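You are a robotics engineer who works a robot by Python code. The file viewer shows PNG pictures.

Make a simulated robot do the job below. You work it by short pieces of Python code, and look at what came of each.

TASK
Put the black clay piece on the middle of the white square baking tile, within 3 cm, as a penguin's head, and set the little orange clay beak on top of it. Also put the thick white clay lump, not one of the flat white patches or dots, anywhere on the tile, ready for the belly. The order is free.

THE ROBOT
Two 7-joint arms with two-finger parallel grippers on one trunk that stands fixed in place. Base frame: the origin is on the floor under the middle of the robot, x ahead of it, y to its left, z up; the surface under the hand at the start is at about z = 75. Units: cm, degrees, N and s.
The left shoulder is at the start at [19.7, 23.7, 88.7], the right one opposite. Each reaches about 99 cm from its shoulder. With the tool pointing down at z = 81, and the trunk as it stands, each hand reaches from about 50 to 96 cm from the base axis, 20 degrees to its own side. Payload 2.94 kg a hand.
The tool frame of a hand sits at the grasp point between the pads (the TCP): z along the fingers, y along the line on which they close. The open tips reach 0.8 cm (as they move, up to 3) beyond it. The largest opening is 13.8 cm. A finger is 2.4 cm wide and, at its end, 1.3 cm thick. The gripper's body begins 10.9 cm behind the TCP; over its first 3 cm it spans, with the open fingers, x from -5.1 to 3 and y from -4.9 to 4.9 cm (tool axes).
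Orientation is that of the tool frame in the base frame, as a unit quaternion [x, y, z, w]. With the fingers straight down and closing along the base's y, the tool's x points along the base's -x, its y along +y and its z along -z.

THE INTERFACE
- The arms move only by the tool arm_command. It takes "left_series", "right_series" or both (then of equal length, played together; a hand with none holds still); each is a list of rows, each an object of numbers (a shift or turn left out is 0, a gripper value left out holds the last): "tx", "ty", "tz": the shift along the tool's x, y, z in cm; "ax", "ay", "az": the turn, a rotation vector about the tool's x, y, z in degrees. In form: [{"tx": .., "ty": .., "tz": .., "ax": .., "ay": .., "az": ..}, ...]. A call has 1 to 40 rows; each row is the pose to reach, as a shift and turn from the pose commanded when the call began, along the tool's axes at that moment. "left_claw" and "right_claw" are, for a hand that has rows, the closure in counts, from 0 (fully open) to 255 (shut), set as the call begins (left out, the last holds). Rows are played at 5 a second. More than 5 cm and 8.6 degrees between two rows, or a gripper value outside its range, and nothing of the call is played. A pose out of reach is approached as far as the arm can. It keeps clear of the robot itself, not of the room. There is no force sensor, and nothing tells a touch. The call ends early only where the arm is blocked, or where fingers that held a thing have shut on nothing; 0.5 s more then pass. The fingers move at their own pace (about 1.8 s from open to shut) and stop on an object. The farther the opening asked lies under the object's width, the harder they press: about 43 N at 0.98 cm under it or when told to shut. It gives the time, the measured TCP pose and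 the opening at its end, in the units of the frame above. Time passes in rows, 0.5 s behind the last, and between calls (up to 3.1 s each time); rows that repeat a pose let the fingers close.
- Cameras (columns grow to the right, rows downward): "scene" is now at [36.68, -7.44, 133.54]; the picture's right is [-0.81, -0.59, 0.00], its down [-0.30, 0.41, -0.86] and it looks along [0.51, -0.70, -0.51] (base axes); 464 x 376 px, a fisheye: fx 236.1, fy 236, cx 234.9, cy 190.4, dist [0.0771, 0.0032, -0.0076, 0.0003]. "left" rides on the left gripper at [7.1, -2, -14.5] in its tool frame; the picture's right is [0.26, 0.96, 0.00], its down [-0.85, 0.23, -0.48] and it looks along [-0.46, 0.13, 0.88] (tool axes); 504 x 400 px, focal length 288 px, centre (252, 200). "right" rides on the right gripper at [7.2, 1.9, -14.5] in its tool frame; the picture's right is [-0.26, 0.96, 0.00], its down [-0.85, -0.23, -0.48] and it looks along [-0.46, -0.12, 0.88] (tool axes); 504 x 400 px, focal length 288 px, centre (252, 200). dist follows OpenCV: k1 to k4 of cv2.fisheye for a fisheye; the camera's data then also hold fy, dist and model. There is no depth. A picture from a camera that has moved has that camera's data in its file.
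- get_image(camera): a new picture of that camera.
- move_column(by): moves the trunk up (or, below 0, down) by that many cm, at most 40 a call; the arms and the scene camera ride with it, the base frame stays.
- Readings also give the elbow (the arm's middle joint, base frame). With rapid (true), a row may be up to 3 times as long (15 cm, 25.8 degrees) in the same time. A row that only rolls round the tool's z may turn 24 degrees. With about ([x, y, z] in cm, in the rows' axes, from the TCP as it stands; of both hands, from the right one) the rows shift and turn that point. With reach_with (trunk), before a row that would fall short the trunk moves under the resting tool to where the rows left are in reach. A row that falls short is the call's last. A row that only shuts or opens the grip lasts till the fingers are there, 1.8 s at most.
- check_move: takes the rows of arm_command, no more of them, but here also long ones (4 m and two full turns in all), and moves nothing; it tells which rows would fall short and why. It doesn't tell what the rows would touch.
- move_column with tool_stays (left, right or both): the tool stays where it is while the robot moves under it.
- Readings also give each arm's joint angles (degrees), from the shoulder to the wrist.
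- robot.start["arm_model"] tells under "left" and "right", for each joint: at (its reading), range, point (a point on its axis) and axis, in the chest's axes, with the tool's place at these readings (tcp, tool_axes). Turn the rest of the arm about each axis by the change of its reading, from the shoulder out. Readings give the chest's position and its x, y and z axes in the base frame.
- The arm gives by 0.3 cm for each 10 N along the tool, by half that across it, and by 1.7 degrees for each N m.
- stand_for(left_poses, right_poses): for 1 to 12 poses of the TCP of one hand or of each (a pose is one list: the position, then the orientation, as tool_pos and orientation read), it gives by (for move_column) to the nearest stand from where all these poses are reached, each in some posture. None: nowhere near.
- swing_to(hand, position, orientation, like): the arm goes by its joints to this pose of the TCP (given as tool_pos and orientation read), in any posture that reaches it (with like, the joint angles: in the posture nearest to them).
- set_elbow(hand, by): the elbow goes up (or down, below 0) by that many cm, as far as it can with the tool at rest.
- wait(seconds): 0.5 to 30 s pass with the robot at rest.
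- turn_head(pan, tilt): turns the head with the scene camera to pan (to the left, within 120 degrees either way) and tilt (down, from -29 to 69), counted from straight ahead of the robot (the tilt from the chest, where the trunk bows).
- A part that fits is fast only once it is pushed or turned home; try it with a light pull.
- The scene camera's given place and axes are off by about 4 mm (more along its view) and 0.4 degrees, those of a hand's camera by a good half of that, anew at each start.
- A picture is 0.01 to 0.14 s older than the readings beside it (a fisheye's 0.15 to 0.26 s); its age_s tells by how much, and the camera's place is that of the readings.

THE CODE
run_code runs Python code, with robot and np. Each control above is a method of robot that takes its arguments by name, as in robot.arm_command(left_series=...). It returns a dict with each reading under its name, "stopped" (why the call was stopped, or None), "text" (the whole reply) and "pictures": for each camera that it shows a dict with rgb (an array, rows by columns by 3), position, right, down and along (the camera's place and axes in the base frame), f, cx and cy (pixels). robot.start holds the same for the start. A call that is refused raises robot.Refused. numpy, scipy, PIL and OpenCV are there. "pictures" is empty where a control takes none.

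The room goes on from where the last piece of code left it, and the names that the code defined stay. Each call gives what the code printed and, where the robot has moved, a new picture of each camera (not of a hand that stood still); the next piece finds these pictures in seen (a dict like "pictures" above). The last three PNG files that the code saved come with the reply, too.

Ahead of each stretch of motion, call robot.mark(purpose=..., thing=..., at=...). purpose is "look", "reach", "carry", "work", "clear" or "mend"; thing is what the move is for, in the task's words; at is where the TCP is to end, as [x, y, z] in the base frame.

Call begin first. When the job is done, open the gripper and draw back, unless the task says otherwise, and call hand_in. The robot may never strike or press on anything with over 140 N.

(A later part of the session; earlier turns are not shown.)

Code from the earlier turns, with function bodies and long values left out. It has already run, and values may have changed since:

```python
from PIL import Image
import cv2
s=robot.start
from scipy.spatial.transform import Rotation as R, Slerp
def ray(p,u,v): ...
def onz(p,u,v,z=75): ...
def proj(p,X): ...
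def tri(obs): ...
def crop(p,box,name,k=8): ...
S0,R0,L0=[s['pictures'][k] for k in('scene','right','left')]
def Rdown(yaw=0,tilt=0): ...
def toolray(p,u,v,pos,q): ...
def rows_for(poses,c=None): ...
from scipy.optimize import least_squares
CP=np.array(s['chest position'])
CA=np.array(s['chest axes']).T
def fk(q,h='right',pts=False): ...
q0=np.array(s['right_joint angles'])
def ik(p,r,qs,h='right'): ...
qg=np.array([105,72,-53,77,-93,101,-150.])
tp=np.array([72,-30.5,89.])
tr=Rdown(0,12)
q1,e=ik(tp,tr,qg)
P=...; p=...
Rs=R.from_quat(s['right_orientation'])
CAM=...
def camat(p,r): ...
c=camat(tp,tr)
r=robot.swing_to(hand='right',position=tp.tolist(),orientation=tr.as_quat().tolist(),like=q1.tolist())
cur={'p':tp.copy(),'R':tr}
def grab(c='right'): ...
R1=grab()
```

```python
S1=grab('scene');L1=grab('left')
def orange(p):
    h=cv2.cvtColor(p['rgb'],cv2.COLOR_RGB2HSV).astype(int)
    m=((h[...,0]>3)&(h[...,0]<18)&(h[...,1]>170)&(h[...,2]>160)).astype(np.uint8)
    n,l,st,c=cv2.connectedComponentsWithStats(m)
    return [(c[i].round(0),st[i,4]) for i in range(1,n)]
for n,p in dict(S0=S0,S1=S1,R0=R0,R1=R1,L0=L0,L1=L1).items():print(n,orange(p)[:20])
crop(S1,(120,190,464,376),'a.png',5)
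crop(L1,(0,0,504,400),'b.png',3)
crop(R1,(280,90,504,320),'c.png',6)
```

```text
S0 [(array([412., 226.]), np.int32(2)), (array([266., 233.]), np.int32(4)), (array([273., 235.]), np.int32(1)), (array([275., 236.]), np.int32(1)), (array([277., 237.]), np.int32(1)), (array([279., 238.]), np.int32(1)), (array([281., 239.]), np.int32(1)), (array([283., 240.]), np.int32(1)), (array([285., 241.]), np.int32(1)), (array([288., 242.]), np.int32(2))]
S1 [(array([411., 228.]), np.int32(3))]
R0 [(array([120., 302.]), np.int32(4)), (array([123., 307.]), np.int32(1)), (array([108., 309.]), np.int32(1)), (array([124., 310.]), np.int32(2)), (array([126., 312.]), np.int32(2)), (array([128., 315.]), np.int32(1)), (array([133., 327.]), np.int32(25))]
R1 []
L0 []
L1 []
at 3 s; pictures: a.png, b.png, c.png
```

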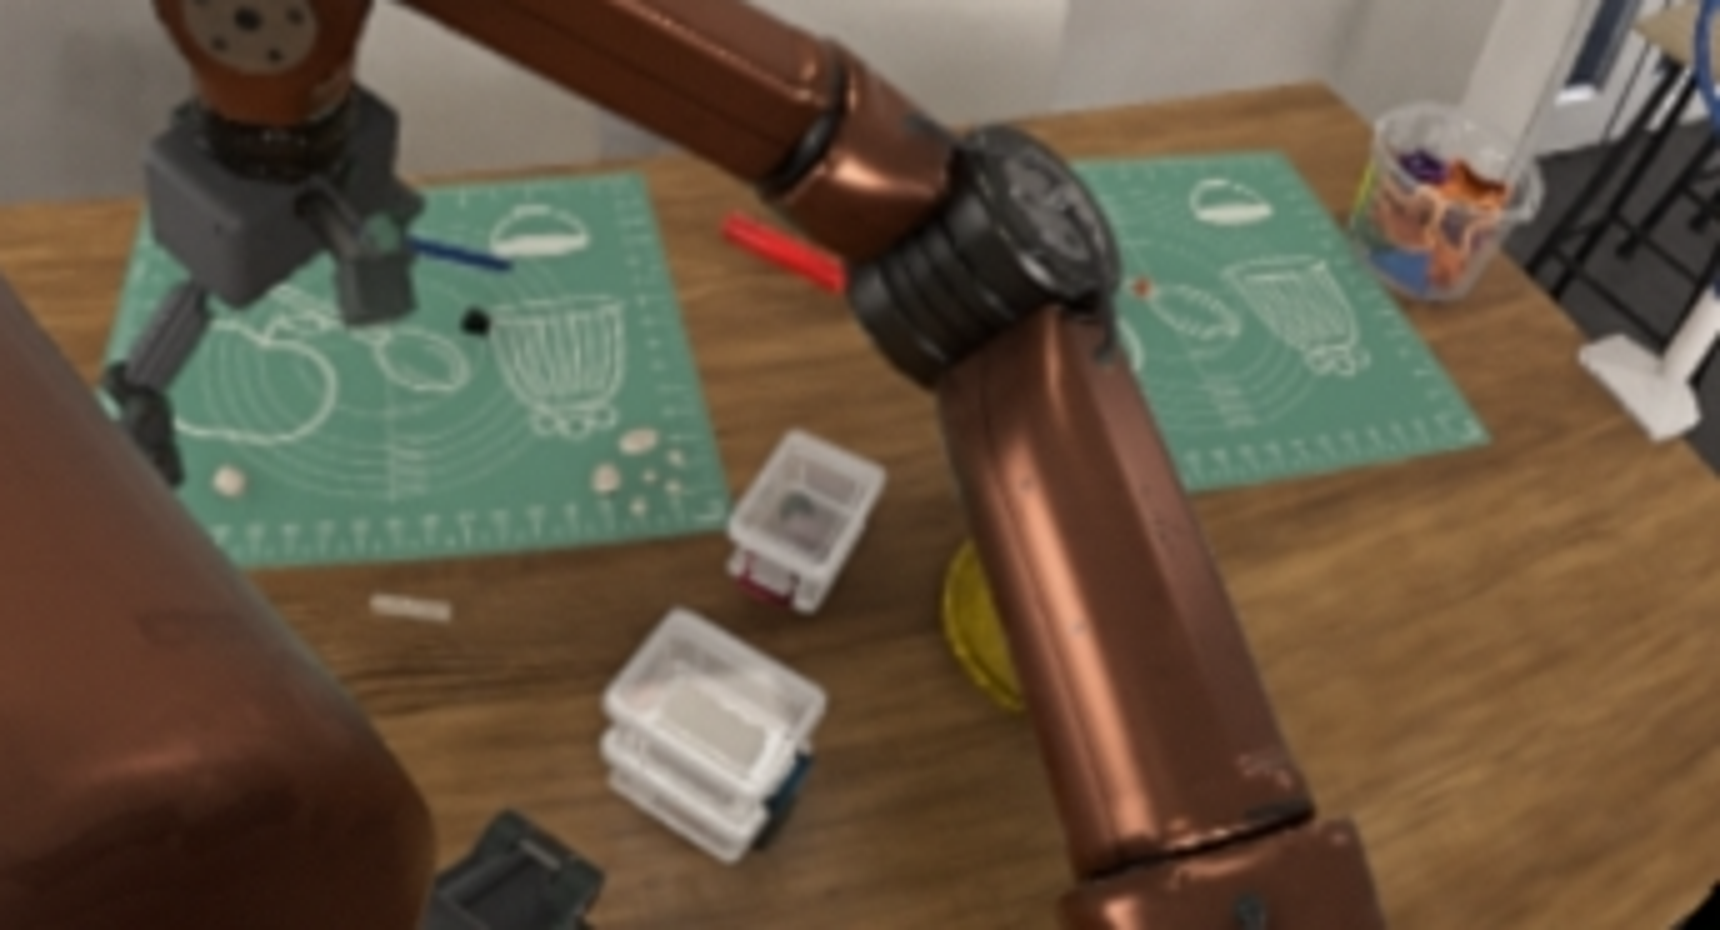

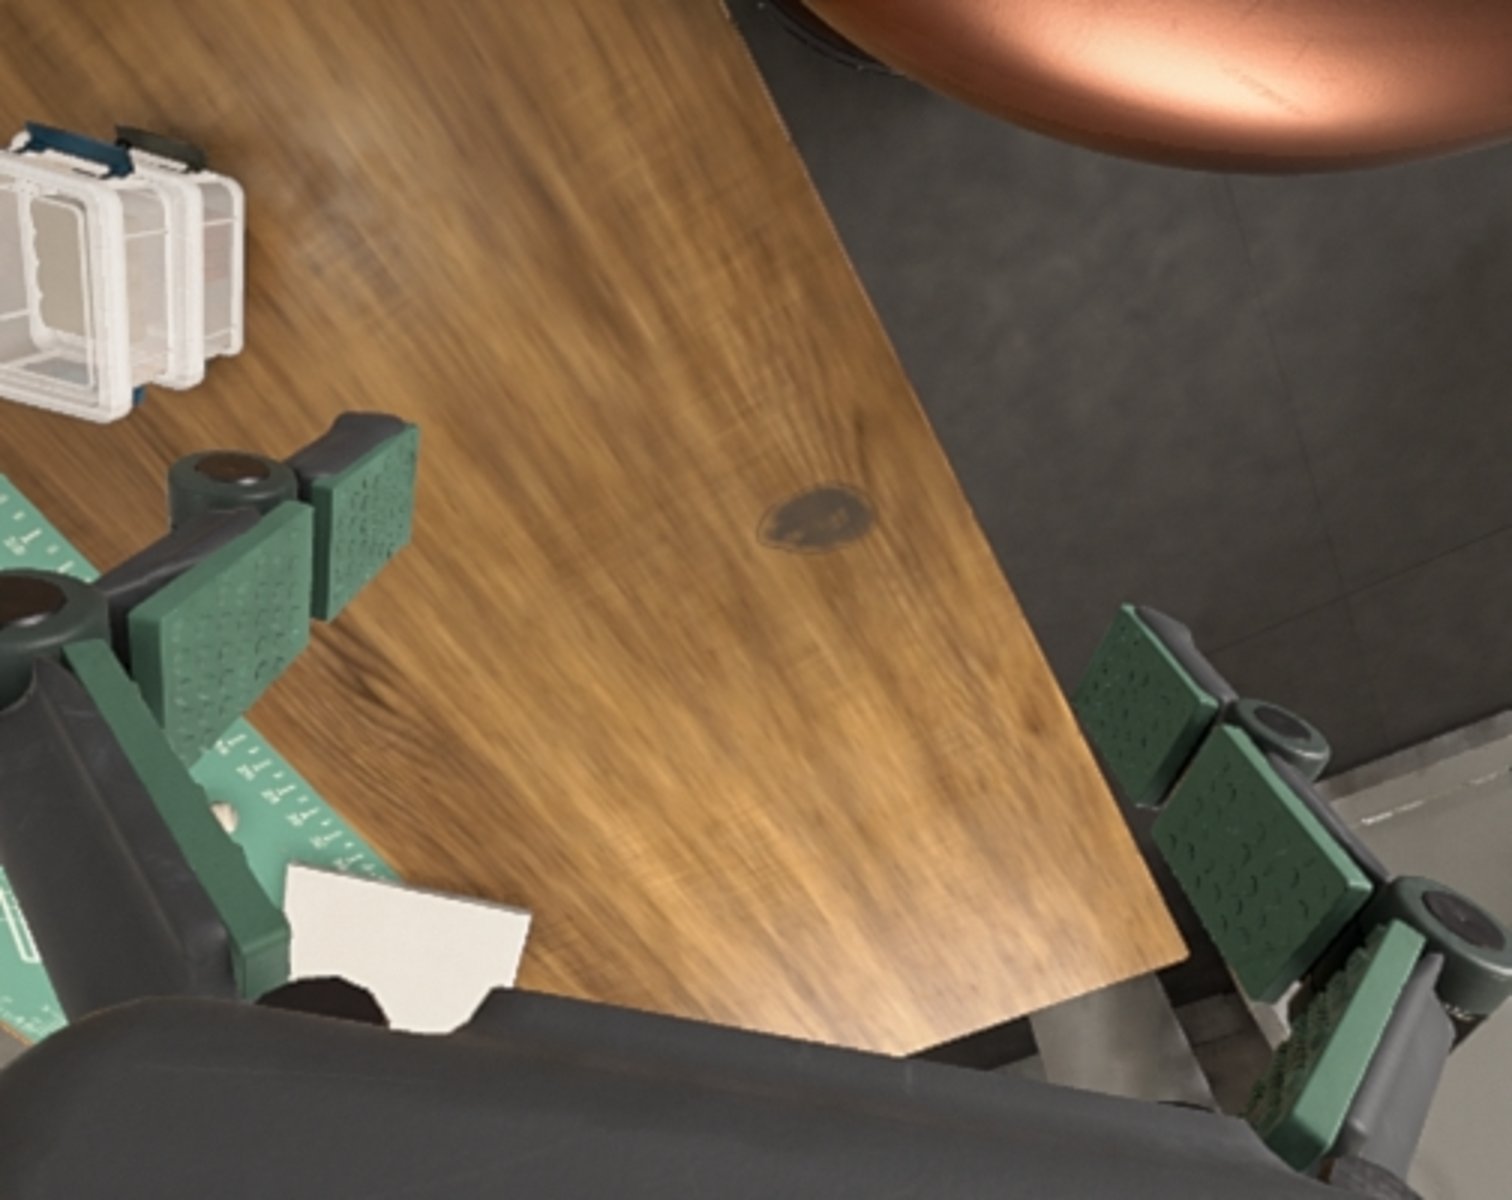

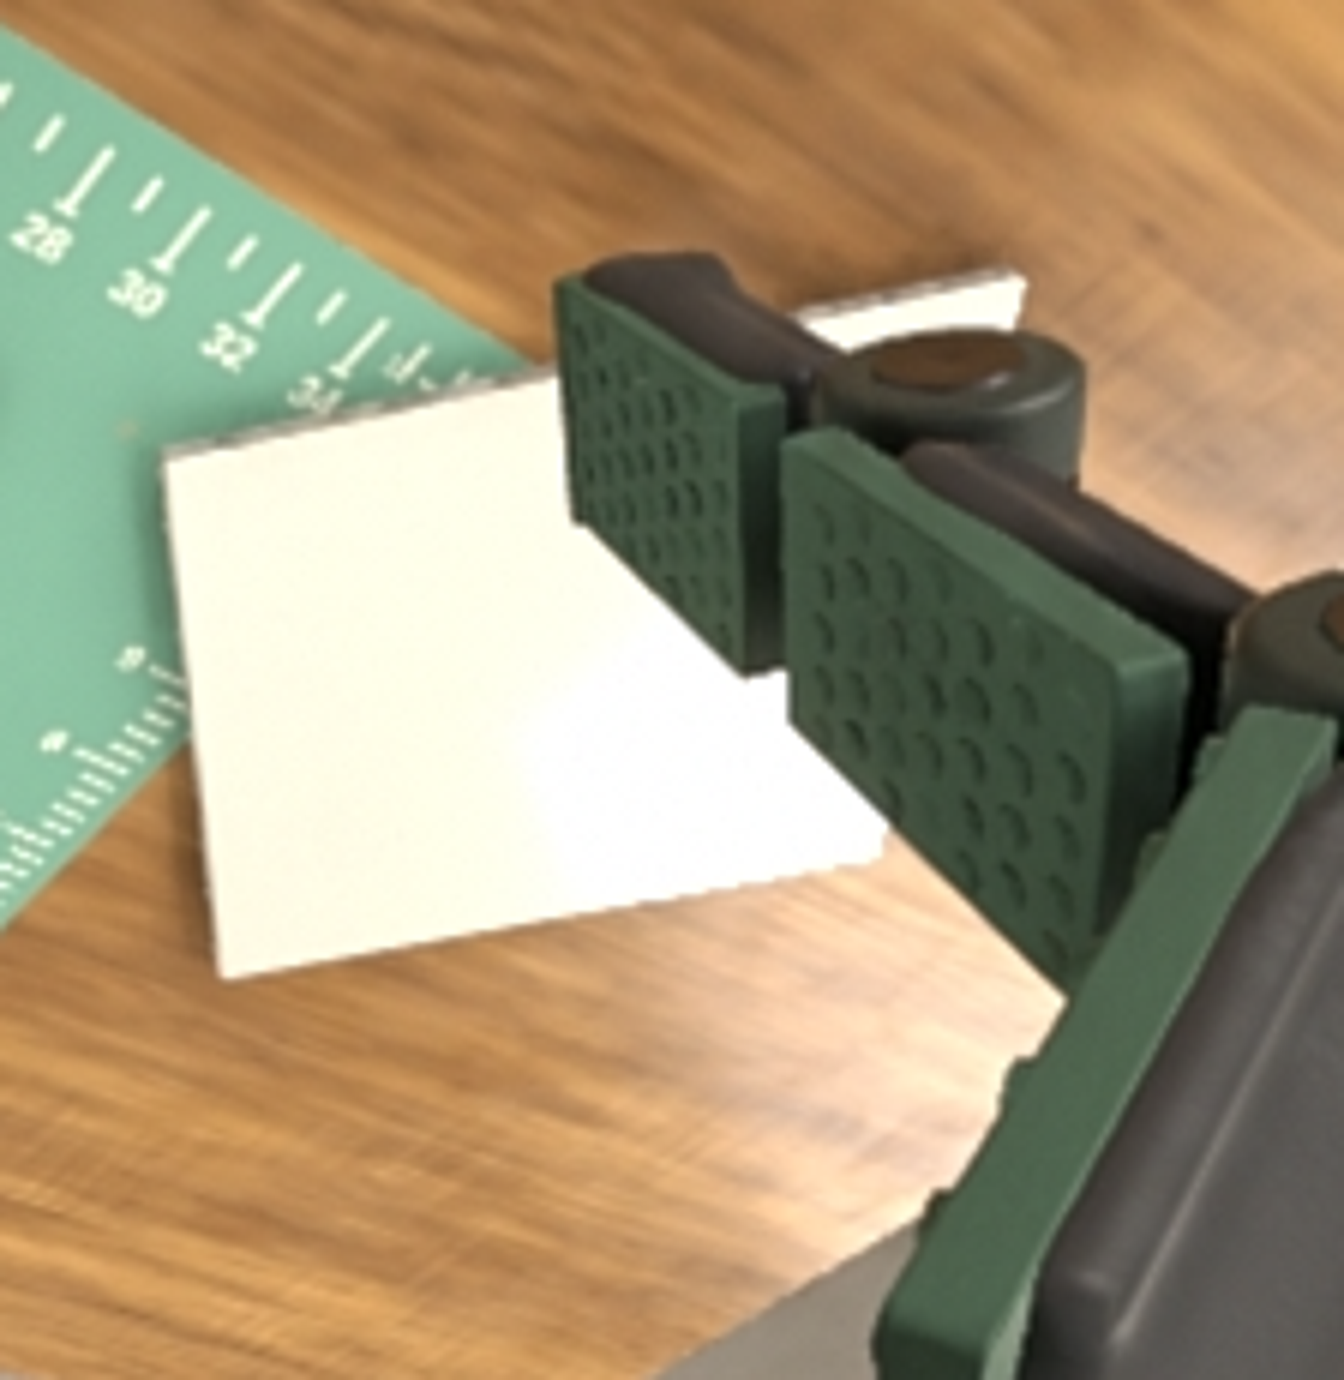

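```python
print('beak',onz(S1,348.2,247.6,75.6))
print('lump',tri([(S0,498/3,858/3),(R1,802/3,464/3)]),onz(R1,802/3,464/3,76))
print('black',tri([(S0,646/3,763/3),(R1,246/3,529/3)]),onz(R1,246/3,529/3,76))
print('tile',tri([(L0,289/3,866/3),(R1,280+165/6,90+460/6)]),tri([(L0,531/3,915/3),(R1,280+1025/6,90+280/6)]))
tc=[(280+165/6,90+460/6),(280+1025/6,90+280/6),(280+880/6,90+858/6),(280+222/6,90+978/6)]
for z in(75.3,75.6,76):
    T=np.array([onz(R1,u,v,z) for u,v in tc]);print(z,T[:,:2].ravel(),T.mean(0),np.linalg.norm(T-np.roll(T,1,0),axis=1))
print('mat',tri([(R0,942/3,925/3),(R1,565/3,272/3)]),tri([(R0,753/3,917/3),(R1,178/3,253/3)]))
def ortho(p,c,half,z,k=40):
    n=int(2*half*k);g=(np.arange(n)+.5)/k-half
    X=np.stack(np.broadcast_arrays(c[0]-g[:,None],c[1]-g[None,:],z),-1)-p['position']
    a=X@p['along'];x=X@p['right']/a;y=X@p['down']/a
    if p.get('model')=='fisheye':
        rr=np.hypot(x,y);t=np.arctan(rr);d=p['dist'];f=t*(1+d[0]*t**2+d[1]*t**4+d[2]*t**6+d[3]*t**8)/rr;x=x*f;y=y*f
    return cv2.remap(p['rgb'],(p['cx']+p['f']*x-.5).astype('f4'),(p['cy']+p['f']*y-.5).astype('f4'),cv2.INTER_CUBIC)
Image.fromarray(ortho(R1,(80,-35),25,75.2,25)).save('a.png')
crop(R1,(247,135,287,175),'b.png',20);crop(R1,(62,156,102,196),'c.png',20)
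```

```text
beak [ 37.11 -78.53  75.6 ]
lump (array([ 77.9 , -29.59,  75.94]), [0.0, 0.0]) [ 77.86 -29.58  76.  ]
black (array([ 75.17, -49.35,  75.28]), [0.01, 0.01]) [ 74.82 -48.8   76.  ]
tile (array([ 81.24, -25.55,  75.4 ]), [0.24, 0.24]) (array([ 81.78, -10.5 ,  75.41]), [0.11, 0.11])
75.3 [ 81.06 -25.69  81.74 -10.52  96.93 -11.08  96.28 -26.34] [ 89.   -18.41  75.3 ] [15.24 15.19 15.2  15.28]
75.6 [ 80.84 -25.72  81.51 -10.72  96.53 -11.28  95.9  -26.37] [ 88.7  -18.52  75.6 ] [15.07 15.01 15.03 15.1 ]
76 [ 80.55 -25.76  81.22 -11.    96.   -11.55  95.38 -26.4 ] [ 88.29 -18.68  76.  ] [14.84 14.78 14.8  14.87]
mat (array([ 69.78, -34.98,  75.47]), [0.07, 0.07]) (array([ 66.31, -45.32,  75.41]), [0.07, 0.07])
at 3 s; pictures: a.png, b.png, c.png
```

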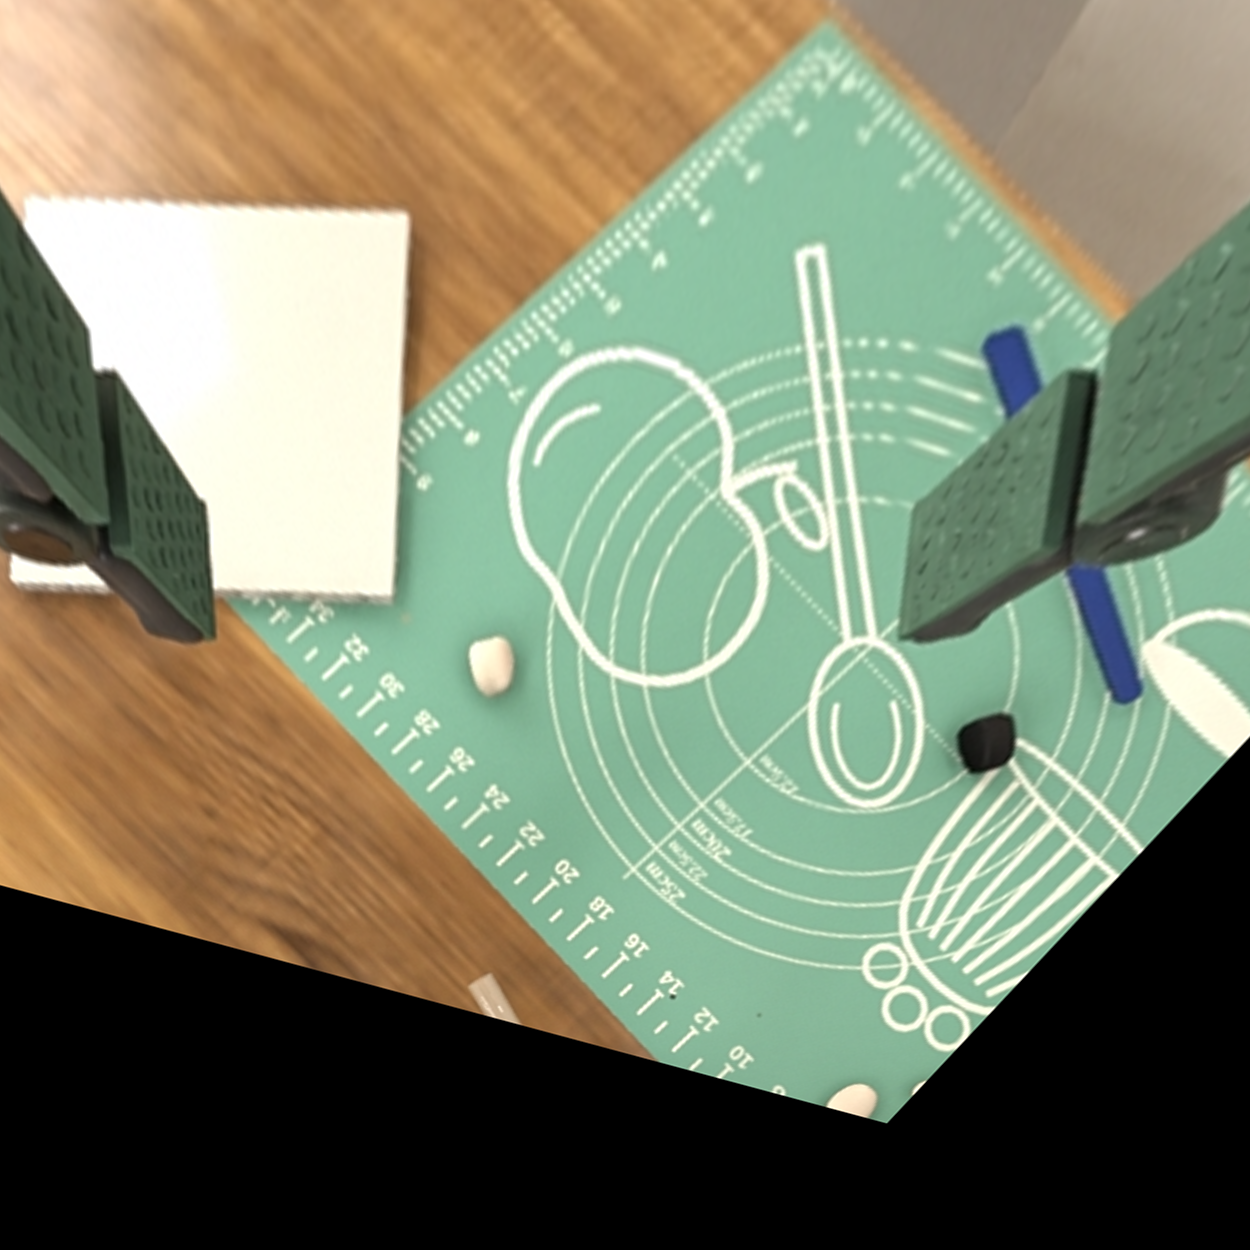

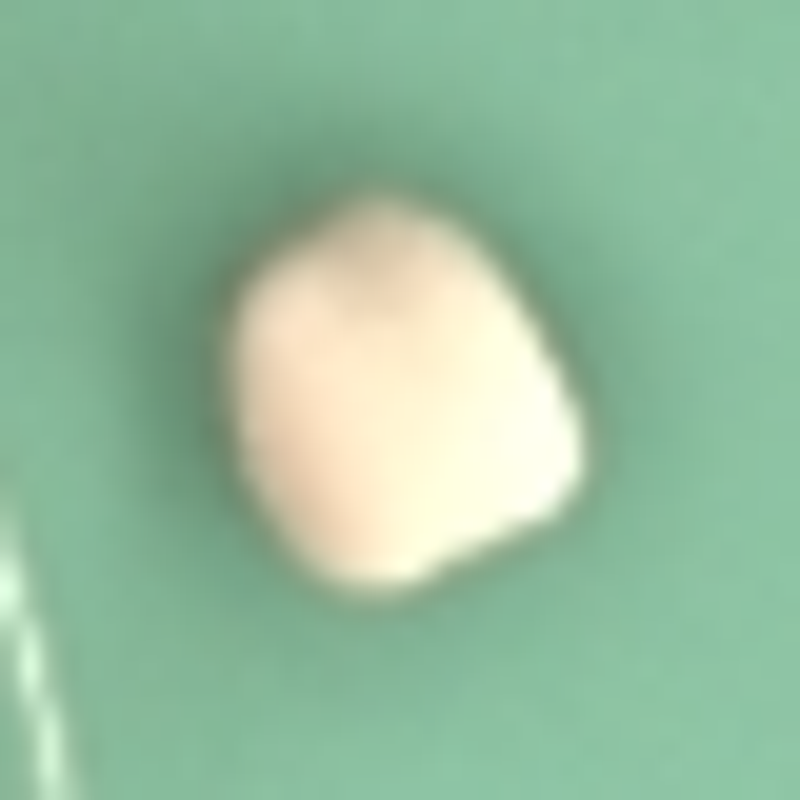

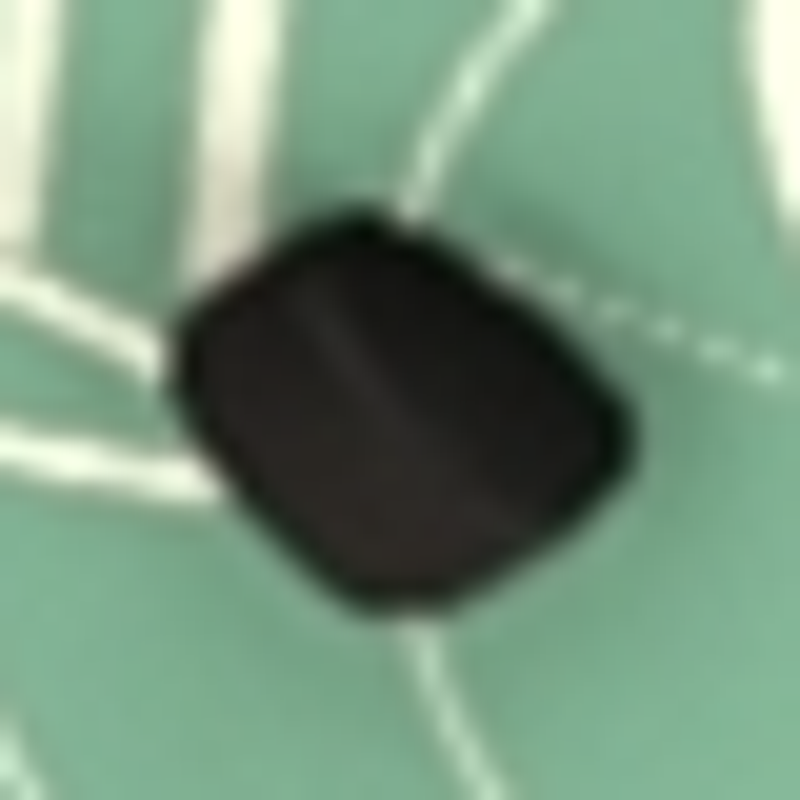

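```python
from scipy.interpolate import PchipInterpolator
def path(wps,step=3.0,astep=6,nmin=2,ease=True):
    # smooth path from the commanded pose through way points (pos,R)
    P=np.array([cur['p']]+[w[0] for w in wps],float);Rs_=R.concatenate([cur['R']]+[w[1] for w in wps])
    d=[max(np.linalg.norm(P[i+1]-P[i])/step,np.degrees((Rs_[i].inv()*Rs_[i+1]).magnitude())/astep,1e-3) for i in range(len(wps))]
    u=np.r_[0,np.cumsum(d)];f=PchipInterpolator(u,P);sl=Slerp(u,Rs_)
    n=max(nmin,int(np.ceil(u[-1]))+(2 if ease else 0))
    w=np.ones(n)
    if ease: w=np.minimum(1,np.minimum(np.arange(n)+1,n-np.arange(n))/3)
    t=np.clip(np.cumsum(w)/w.sum()*u[-1],0,u[-1])
    return [(f(a),sl(a)) for a in t]
def play(poses,claw=None):
    global cur,last
    kw={} if claw is None else {'right_claw':int(claw)}
    last=robot.arm_command(right_series=rows_for(poses),**kw)
    cur={'p':np.array(poses[-1][0],float),'R':poses[-1][1]}
    e=np.array(last['right_tool_pos'])-cur['p']
    print('t',last['t'],'stopped',last['stopped'],'pos',last['right_tool_pos'],'err',e,(R.from_quat(last['right_orientation'])*cur['R'].inv()).as_rotvec(degrees=True),'w',last['right_width'],'q',last['right_joint angles'],'elbow',last['right_elbow'])
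    if last['stopped']: print(last['text'])
    return last
def tcp(tip,r,L=2.9):return np.array(tip,float)-r.apply([0,0,L])
rl=Rdown(0,8)
play(path([(tcp([77.9,-29.6,78.3],rl),rl)],nmin=7),claw=180)
R2=grab();r2=last;crop(R2,(126,80,378,280),'a.png',6)
```

```text
t 5.1 stopped None pos [77.58, -29.82, 80.96] err [ 0.08 -0.22 -0.21] [-0.12  0.09  0.11] w 4.1 q [110.9, 72.0, -59.6, 74.2, -88.9, 102.5, -151.6] elbow [47.17, -48.88, 95.42]
at 5 s; pictures: scene, right, a.png
```

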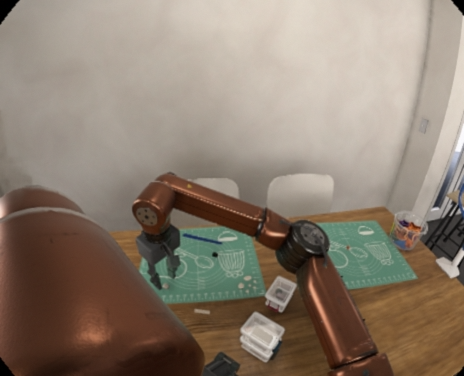

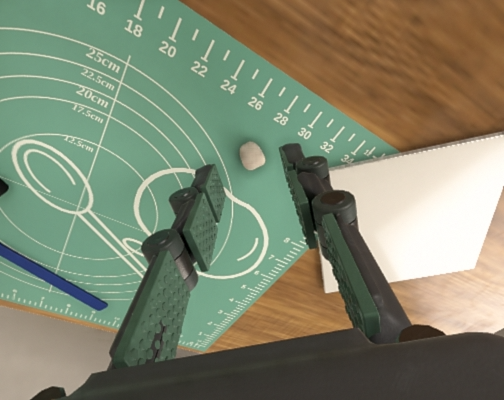

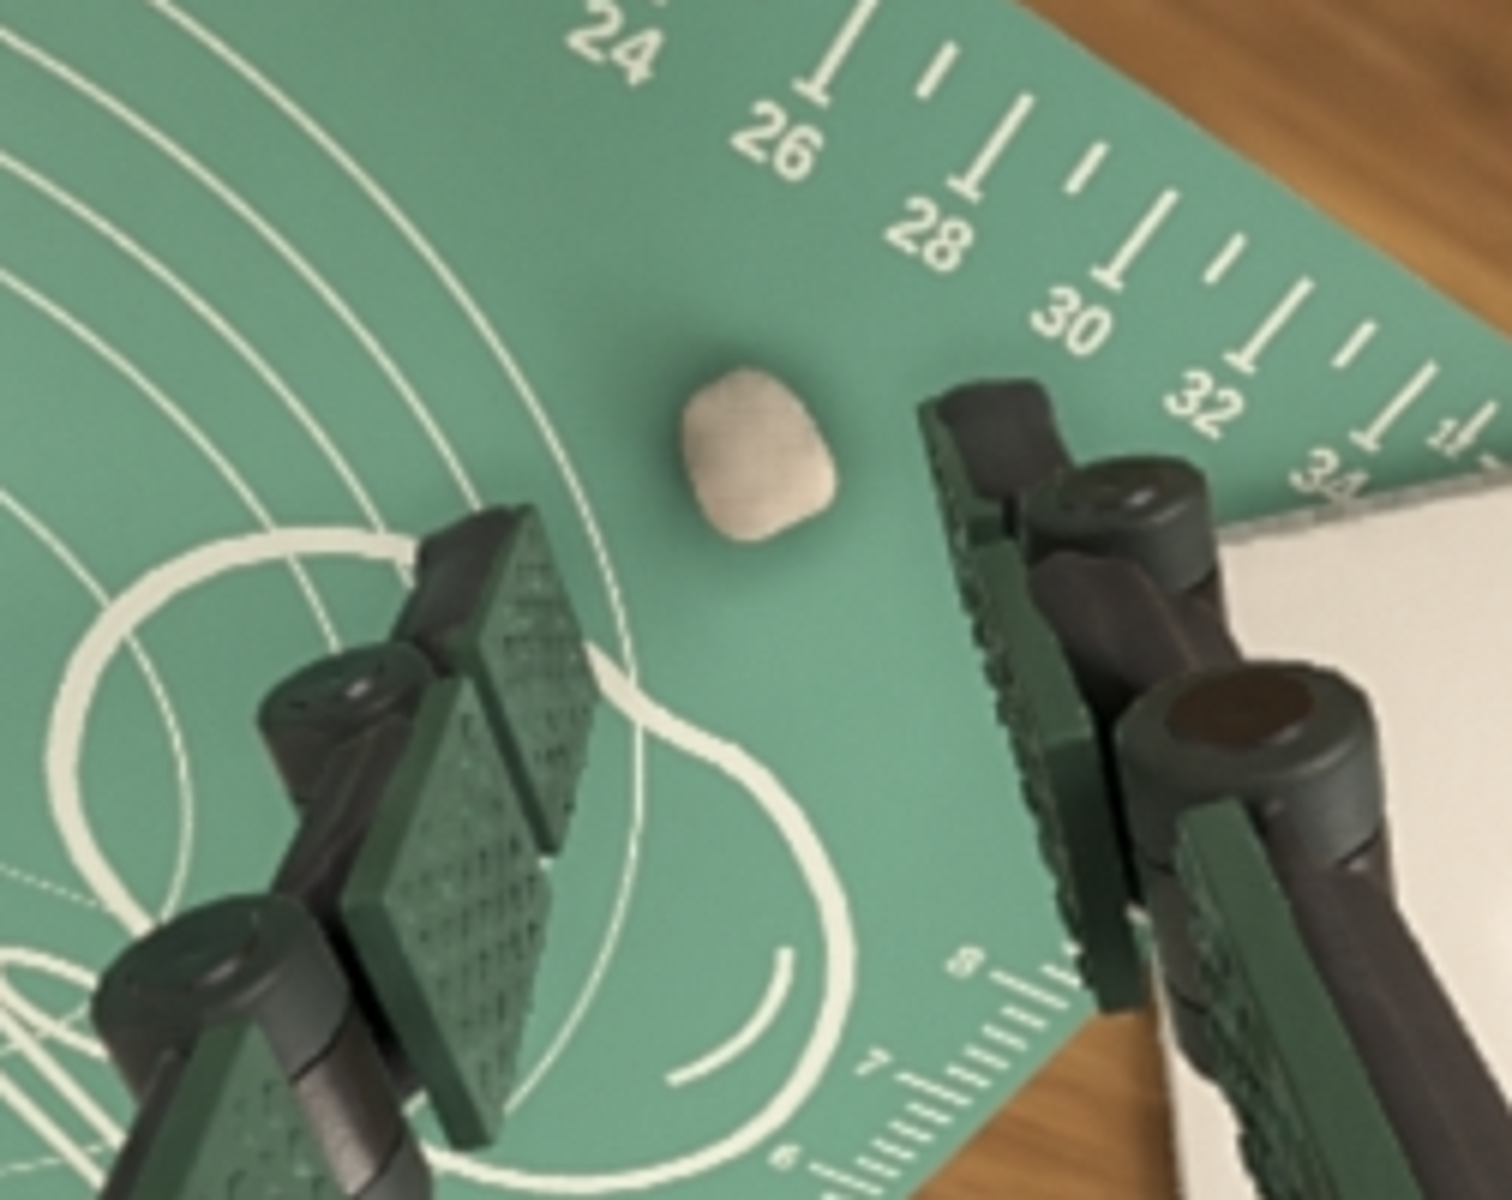

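```python
CT=camat(np.zeros(3),R.identity());print(CAM)
def tipz(pl,pr,w):
    # two near tip corners -> common x,z from the known opening
    o,a=ray(CT,*pl);_,b=ray(CT,*pr);a=a/a[2];b=b/b[2];t=w/np.linalg.norm(b-a);return o+a*t,o+b*t
print(tipz((126+532/6,80+503/6),(126+917/6,80+403/6),4.1))
print(tipz((400/3,595/3),(1117/3,410/3),13.8))
for u,v,x in[(532,503,1.2),(917,403,1.2),(600,690,-1.2)]:
    o,d=ray(CT,126+u/6,80+v/6);print(o+d*(x-o[0])/d[0])
print('lump',tri([(R1,247+405/20,135+395/20),(R2,126+757/6,80+455/6),(S0,498/3,858/3)]),onz(R2,126+757/6,80+455/6,75.9))
def shift(pa,pb,c,half,z,k=20):
    a=ortho(pa,c,half,z,k)[...,0].astype('f4');b=ortho(pb,c,half,z,k)[...,0].astype('f4')
    a=cv2.GaussianBlur(a,(0,0),2);b=cv2.GaussianBlur(b,(0,0),2)
    m=int(k*1.0);res=cv2.matchTemplate(a,b[m:-m,m:-m],cv2.TM_CCOEFF_NORMED);_,mx,_,loc=cv2.minMaxLoc(res)
    dx,dy=loc[0]-m,loc[1]-m
    Xa=np.array([c[0]-dy/k,c[1]-dx/k,z]);Xb=np.array([c[0],c[1],z])
    return tri([(pa,*proj(pa,Xa)),(pb,*proj(pb,Xb))]),round(mx,2)
for c in[(71,-36.5),(77,-44),(72.5,-30.5),(69,-34)]:
    print(c,shift(R1,R2,c,3,75.2),shift(R0,R2,c,3,75.2))
print('tile',tri([(R1,280+222/6,90+978/6),(R2,325.5,293.5)]),tri([(R1,280+880/6,90+858/6),(R2,474,268.5)]))
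print(robot.get_image(camera='right')['text'], R2['position']-camat(np.array(r2['right_tool_pos']),R.from_quat(r2['right_orientation']))['position'])
```

```text
{'position': array([  7.15,   1.83, -14.63]), 'right': array([-0.26,  0.96, -0.  ]), 'down': array([-0.85, -0.23, -0.47]), 'along': array([-0.46, -0.12,  0.88])}
(array([ 1.44, -2.09,  2.29]), array([1.43, 2.01, 2.29]))
(array([ 1.31, -6.92,  0.32]), array([1.36, 6.88, 0.32]))
[ 1.2  -2.25  2.99]
[1.2  2.02 2.97]
[-1.2  -2.25  3.06]
lump (array([ 77.87, -29.62,  75.94]), [0.04, 0.09, 0.05]) [ 77.82 -29.68  75.9 ]
(71, -36.5) ((array([ 70.92, -36.24,  75.75]), [0.01, 0.01]), 0.98) ((array([ 70.97, -36.39,  75.56]), [0.05, 0.05]), 0.91)
(77, -44) ((array([ 76.75, -43.54,  75.74]), [0.0, 0.0]), 0.99) ((array([ 76.97, -43.95,  75.3 ]), [0.03, 0.03]), 0.39)
(72.5, -30.5) ((array([ 72.38, -30.41,  75.77]), [0.01, 0.01]), 0.99) ((array([ 72.41, -30.45,  75.62]), [0.01, 0.01]), 0.92)
(69, -34) ((array([ 68.97, -33.81,  75.72]), [0.02, 0.02]), 0.6) ((array([ 69.  , -33.93,  75.53]), [0.03, 0.03]), 0.54)
tile (array([ 95.18, -26.42,  76.15]), [0.01, 0.01]) (array([ 96.89, -11.09,  75.32]), [0.01, 0.01])
taken [-0.08  0.16 -0.09]
at 5 s; pictures: none, as the robot has not moved
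```

```python
play(path([(np.array([77.4,-29.62,78.9]),rl)],step=1.5))
play([(cur['p'],cur['R'])],claw=233)
R3=grab();crop(R3,(176,110,328,230),'a.png',8)
def tcp_of(p):
    Rm=np.c_[p['right'],p['down'],p['along']]@np.linalg.inv(np.c_[CAM['right'],CAM['down'],CAM['along']]);r=R.from_matrix(Rm)
    return p['position']-r.apply(CAM['position']),r
print(tcp_of(R3)[0])
```

```text
t 6.3 stopped None pos [77.42, -29.79, 78.88] err [ 0.02 -0.17 -0.02] [-0.12 -0.02  0.11] w 4.1 q [108.7, 72.6, -59.6, 76.2, -89.1, 100.5, -150.7] elbow [46.65, -49.36, 94.12]
t 7.3 stopped None pos [77.34, -29.82, 78.79] err [-0.06 -0.2  -0.11] [-0.12  0.09  0.11] w 1.15 q [108.7, 72.5, -59.6, 76.1, -89.1, 100.4, -150.8] elbow [46.65, -49.36, 94.12]
[ 77.47 -29.66  78.87]
at 7 s; pictures: scene, right, a.png
```

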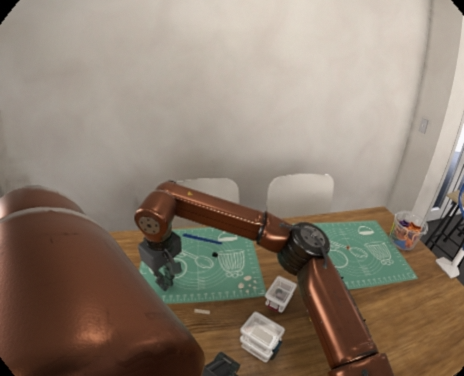

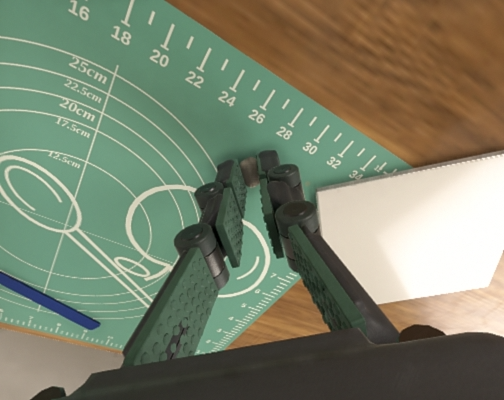

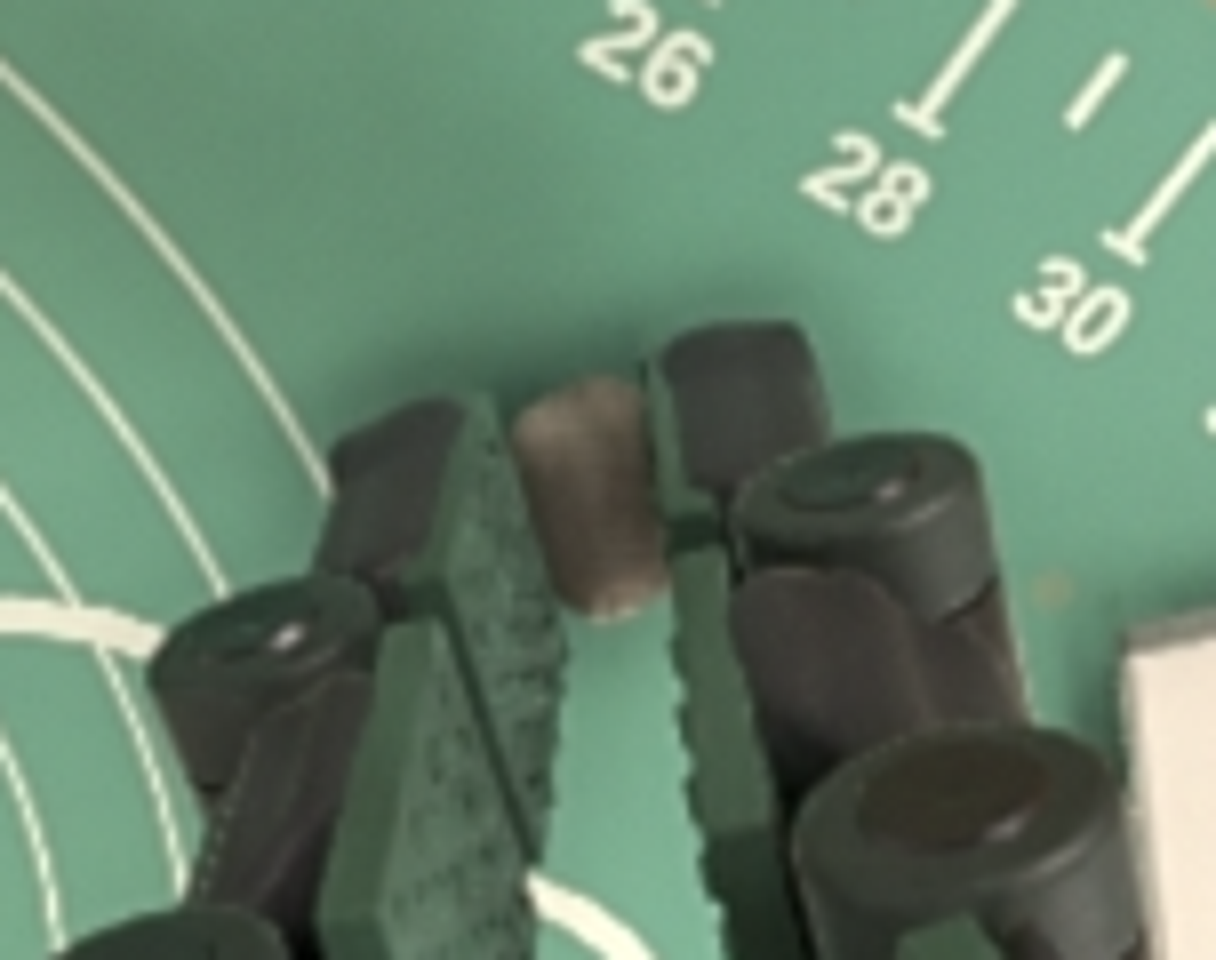

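```python
play([(cur['p'],cur['R'])],claw=243)
R3b=grab();crop(R3b,(176,110,328,230),'a.png',8)
b=onz(R3,176+1126/8,110+630/8,75.72);o,d=ray(R3,176+1125/8,110+657/8);print(b,o+d*(b[0]-o[0])/d[0])
print(tri([(R1,280+165/6,90+460/6),(R3,176+1125/8,110+657/8)]))
crop(R3,(290,130,504,320),'b.png',6)
for yaw in(0,):
  P=[(78,-28.5,82),(83.5,-22.5,82),(83.5,-22.5,79.4),(83.5,-22.5,83),(74.5,-48.8,83),(74.5,-48.8,78.8),(80,-35,83),(88,-18.6,83),(88,-18.6,79.3),(88,-18.6,85)]
  print(robot.check_move(right_series=rows_for([(p,Rdown(-10 if p[1]<-40 else 0,8)) for p in P]))['text'])
```

```text
t 8.9 stopped None pos [77.3, -29.81, 78.83] err [-0.1  -0.19 -0.07] [-0.12  0.2   0.11] w 0.64 q [108.7, 72.5, -59.6, 76.0, -89.0, 100.5, -150.8] elbow [46.65, -49.36, 94.12]
[ 80.55 -25.74  75.72] [ 80.55 -25.83  76.1 ]
(array([ 79.49, -25.96,  77.49]), [0.04, 0.04])
every row is in reach
at 9 s; pictures: scene, right, a.png, b.png
```

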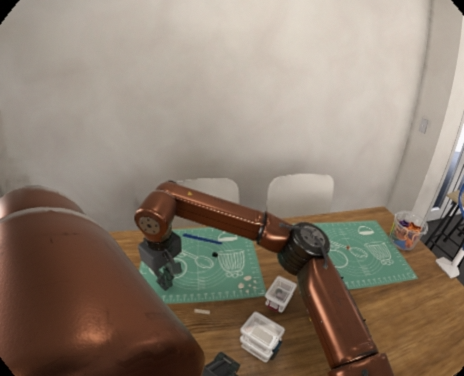

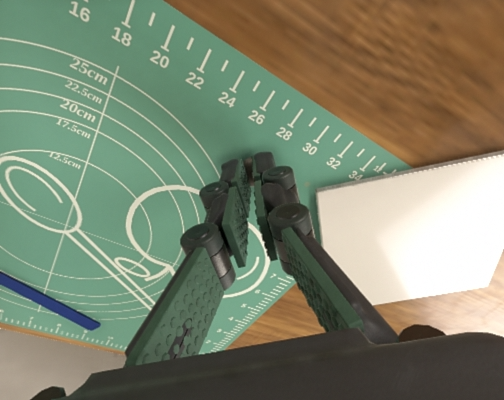

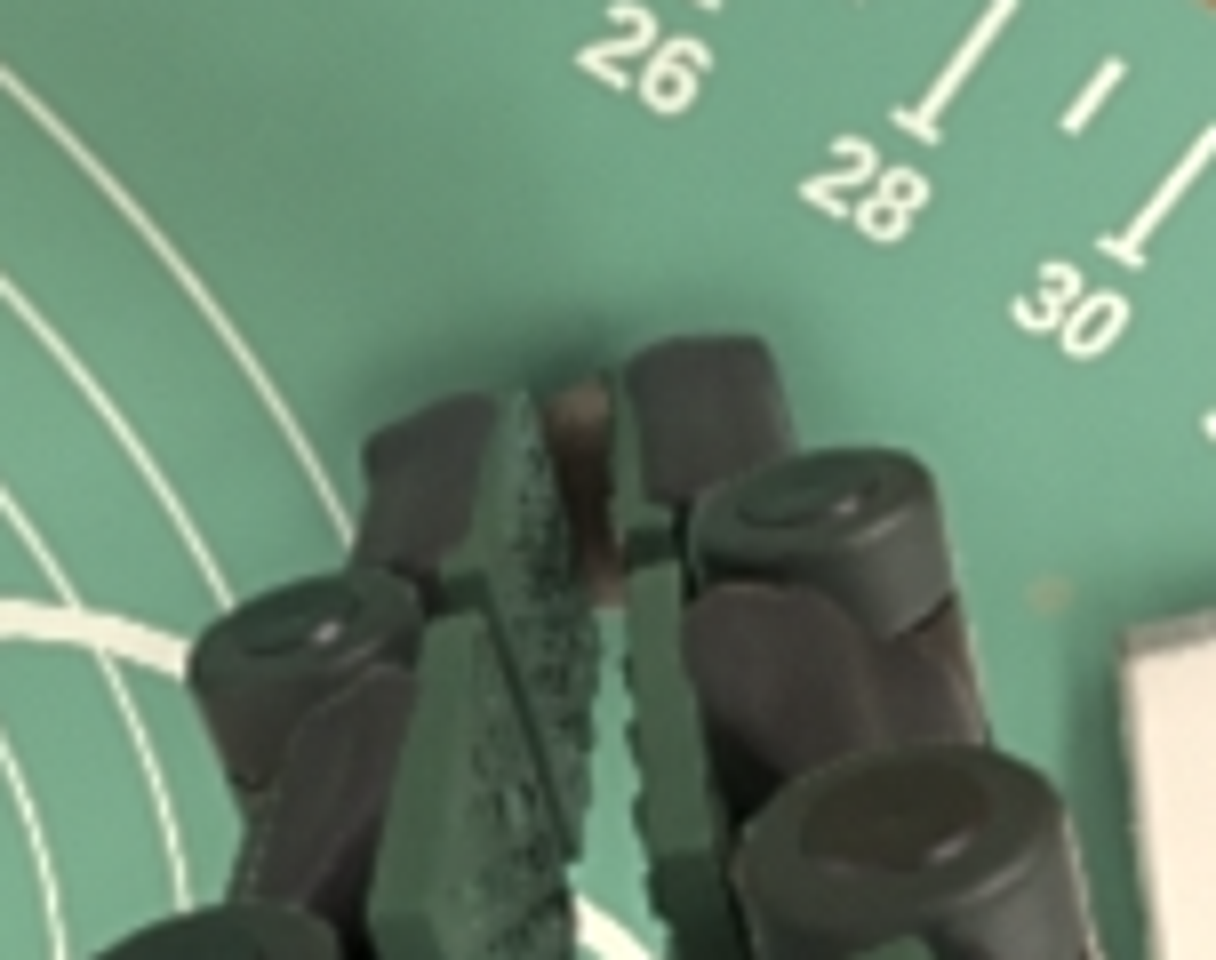

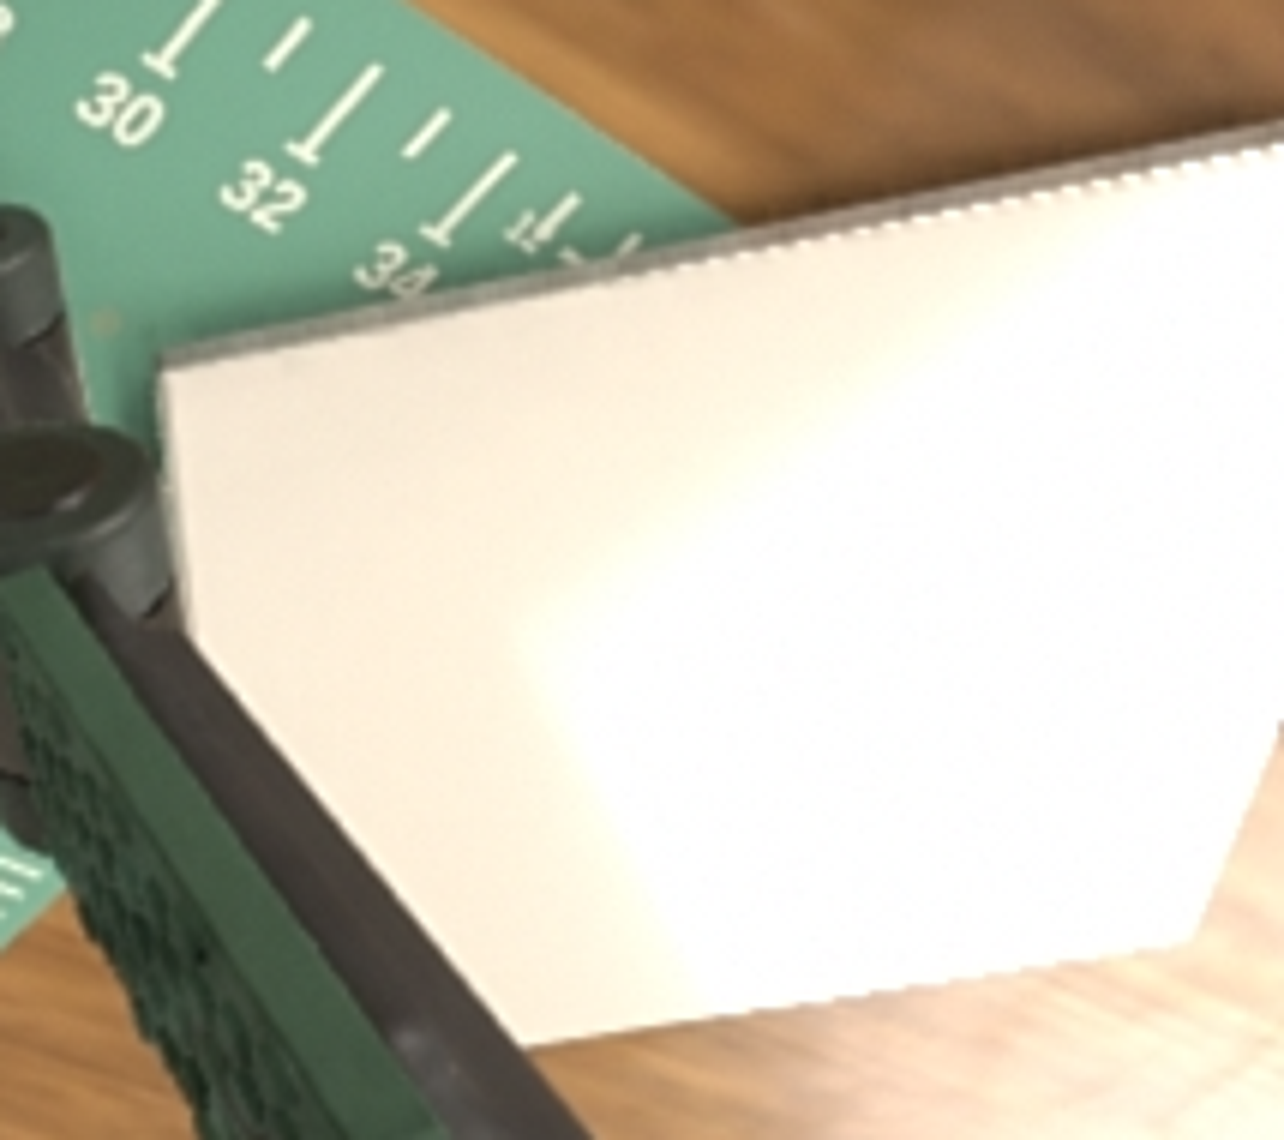

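```python
print('near',tri([(R1,247+380/20,135+190/20),(R2,126+745/6,80+367/6),(R3,176+602/8,110+373/8)]))
print('far',tri([(R1,247+375/20,135+600/20),(R2,126+745/6,80+542/6),(R3,176+605/8,110+620/8)]))
print('near',tri([(R2,126+745/6,80+367/6),(R3,176+602/8,110+373/8)]))
print('far',tri([(R2,126+745/6,80+542/6),(R3,176+605/8,110+620/8)]))
for c in[(71,-36.5),(77,-42),(72.5,-30.5)]:
    print(c,shift(R1,R3,c,3,75.6,40),shift(R2,R3,c,3,75.6,40),shift(R0,R3,c,3,75.6,40))
print(tipz((176+487/8,110+392/8),(176+645/8,110+352/8),1.15),tipz((176+527/8,110+388/8),(176+610/8,110+367/8),.64))
for u,v,x in[(527,388,1.2),(527,388,1.33),(603,635,-1.2),(603,635,-1.07)]:
    o,d=ray(CT,176+u/8,110+v/8);print(o+d*(x-o[0])/d[0])
S3=grab('scene');crop(S3,(135,255,195,305),'a.png',20)
pt,rt=tcp_of(R3b)
for L in(0,1,2,3):print(L,(proj(S3,pt+rt.apply([0,0,L]))-[135,255])*20)
L3=grab('left');crop(L3,(40,220,140,320),'b.png',12)
im=np.clip((R3['rgb'][140:200,220:280]/255.)**.6*255,0,255).astype('u1');Image.fromarray(im).resize((1200,1200),Image.BICUBIC).save('c.png')
```

```text
near (array([ 76.49, -29.45,  76.38]), [0.03, 0.03, 0.04])
far (array([ 78.19, -29.94,  77.24]), [0.03, 0.04, 0.05])
near (array([ 76.17, -29.39,  77.06]), [0.03, 0.03])
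far (array([ 78.12, -29.91,  77.33]), [0.04, 0.04])
(71, -36.5) ((array([ 70.97, -36.47,  75.61]), [0.03, 0.03]), 0.95) ((array([ 70.88, -36.18,  76.23]), [0.02, 0.02]), 0.99) ((array([ 71.02, -36.56,  75.53]), [0.02, 0.02]), 0.81)
(77, -42) ((array([ 76.9 , -41.88,  75.71]), [0.04, 0.04]), 0.99) ((array([ 76.61, -41.4 ,  76.32]), [0.02, 0.02]), 1.0) ((array([ 77.12, -42.19,  75.39]), [0.01, 0.01]), 0.43)
(72.5, -30.5) ((array([ 72.5 , -30.49,  75.57]), [0.02, 0.02]), 0.97) ((array([ 72.08, -30.25,  77.26]), [0.02, 0.02]), 0.98) ((array([ 72.51, -30.51,  75.57]), [0.01, 0.01]), 0.88)
(array([ 1.89, -0.44,  0.79]), array([1.88, 0.71, 0.79])) (array([ 1.53, -0.27,  1.69]), array([1.53, 0.37, 1.69]))
[ 1.2  -0.4   2.66]
[ 1.33 -0.35  2.28]
[-1.2  -0.43  2.96]
[-1.07 -0.4   2.69]
0 [599.12 513.11]
1 [606.08 550.16]
2 [612.95 586.41]
3 [619.72 621.86]
at 9 s; pictures: a.png, b.png, c.png
```

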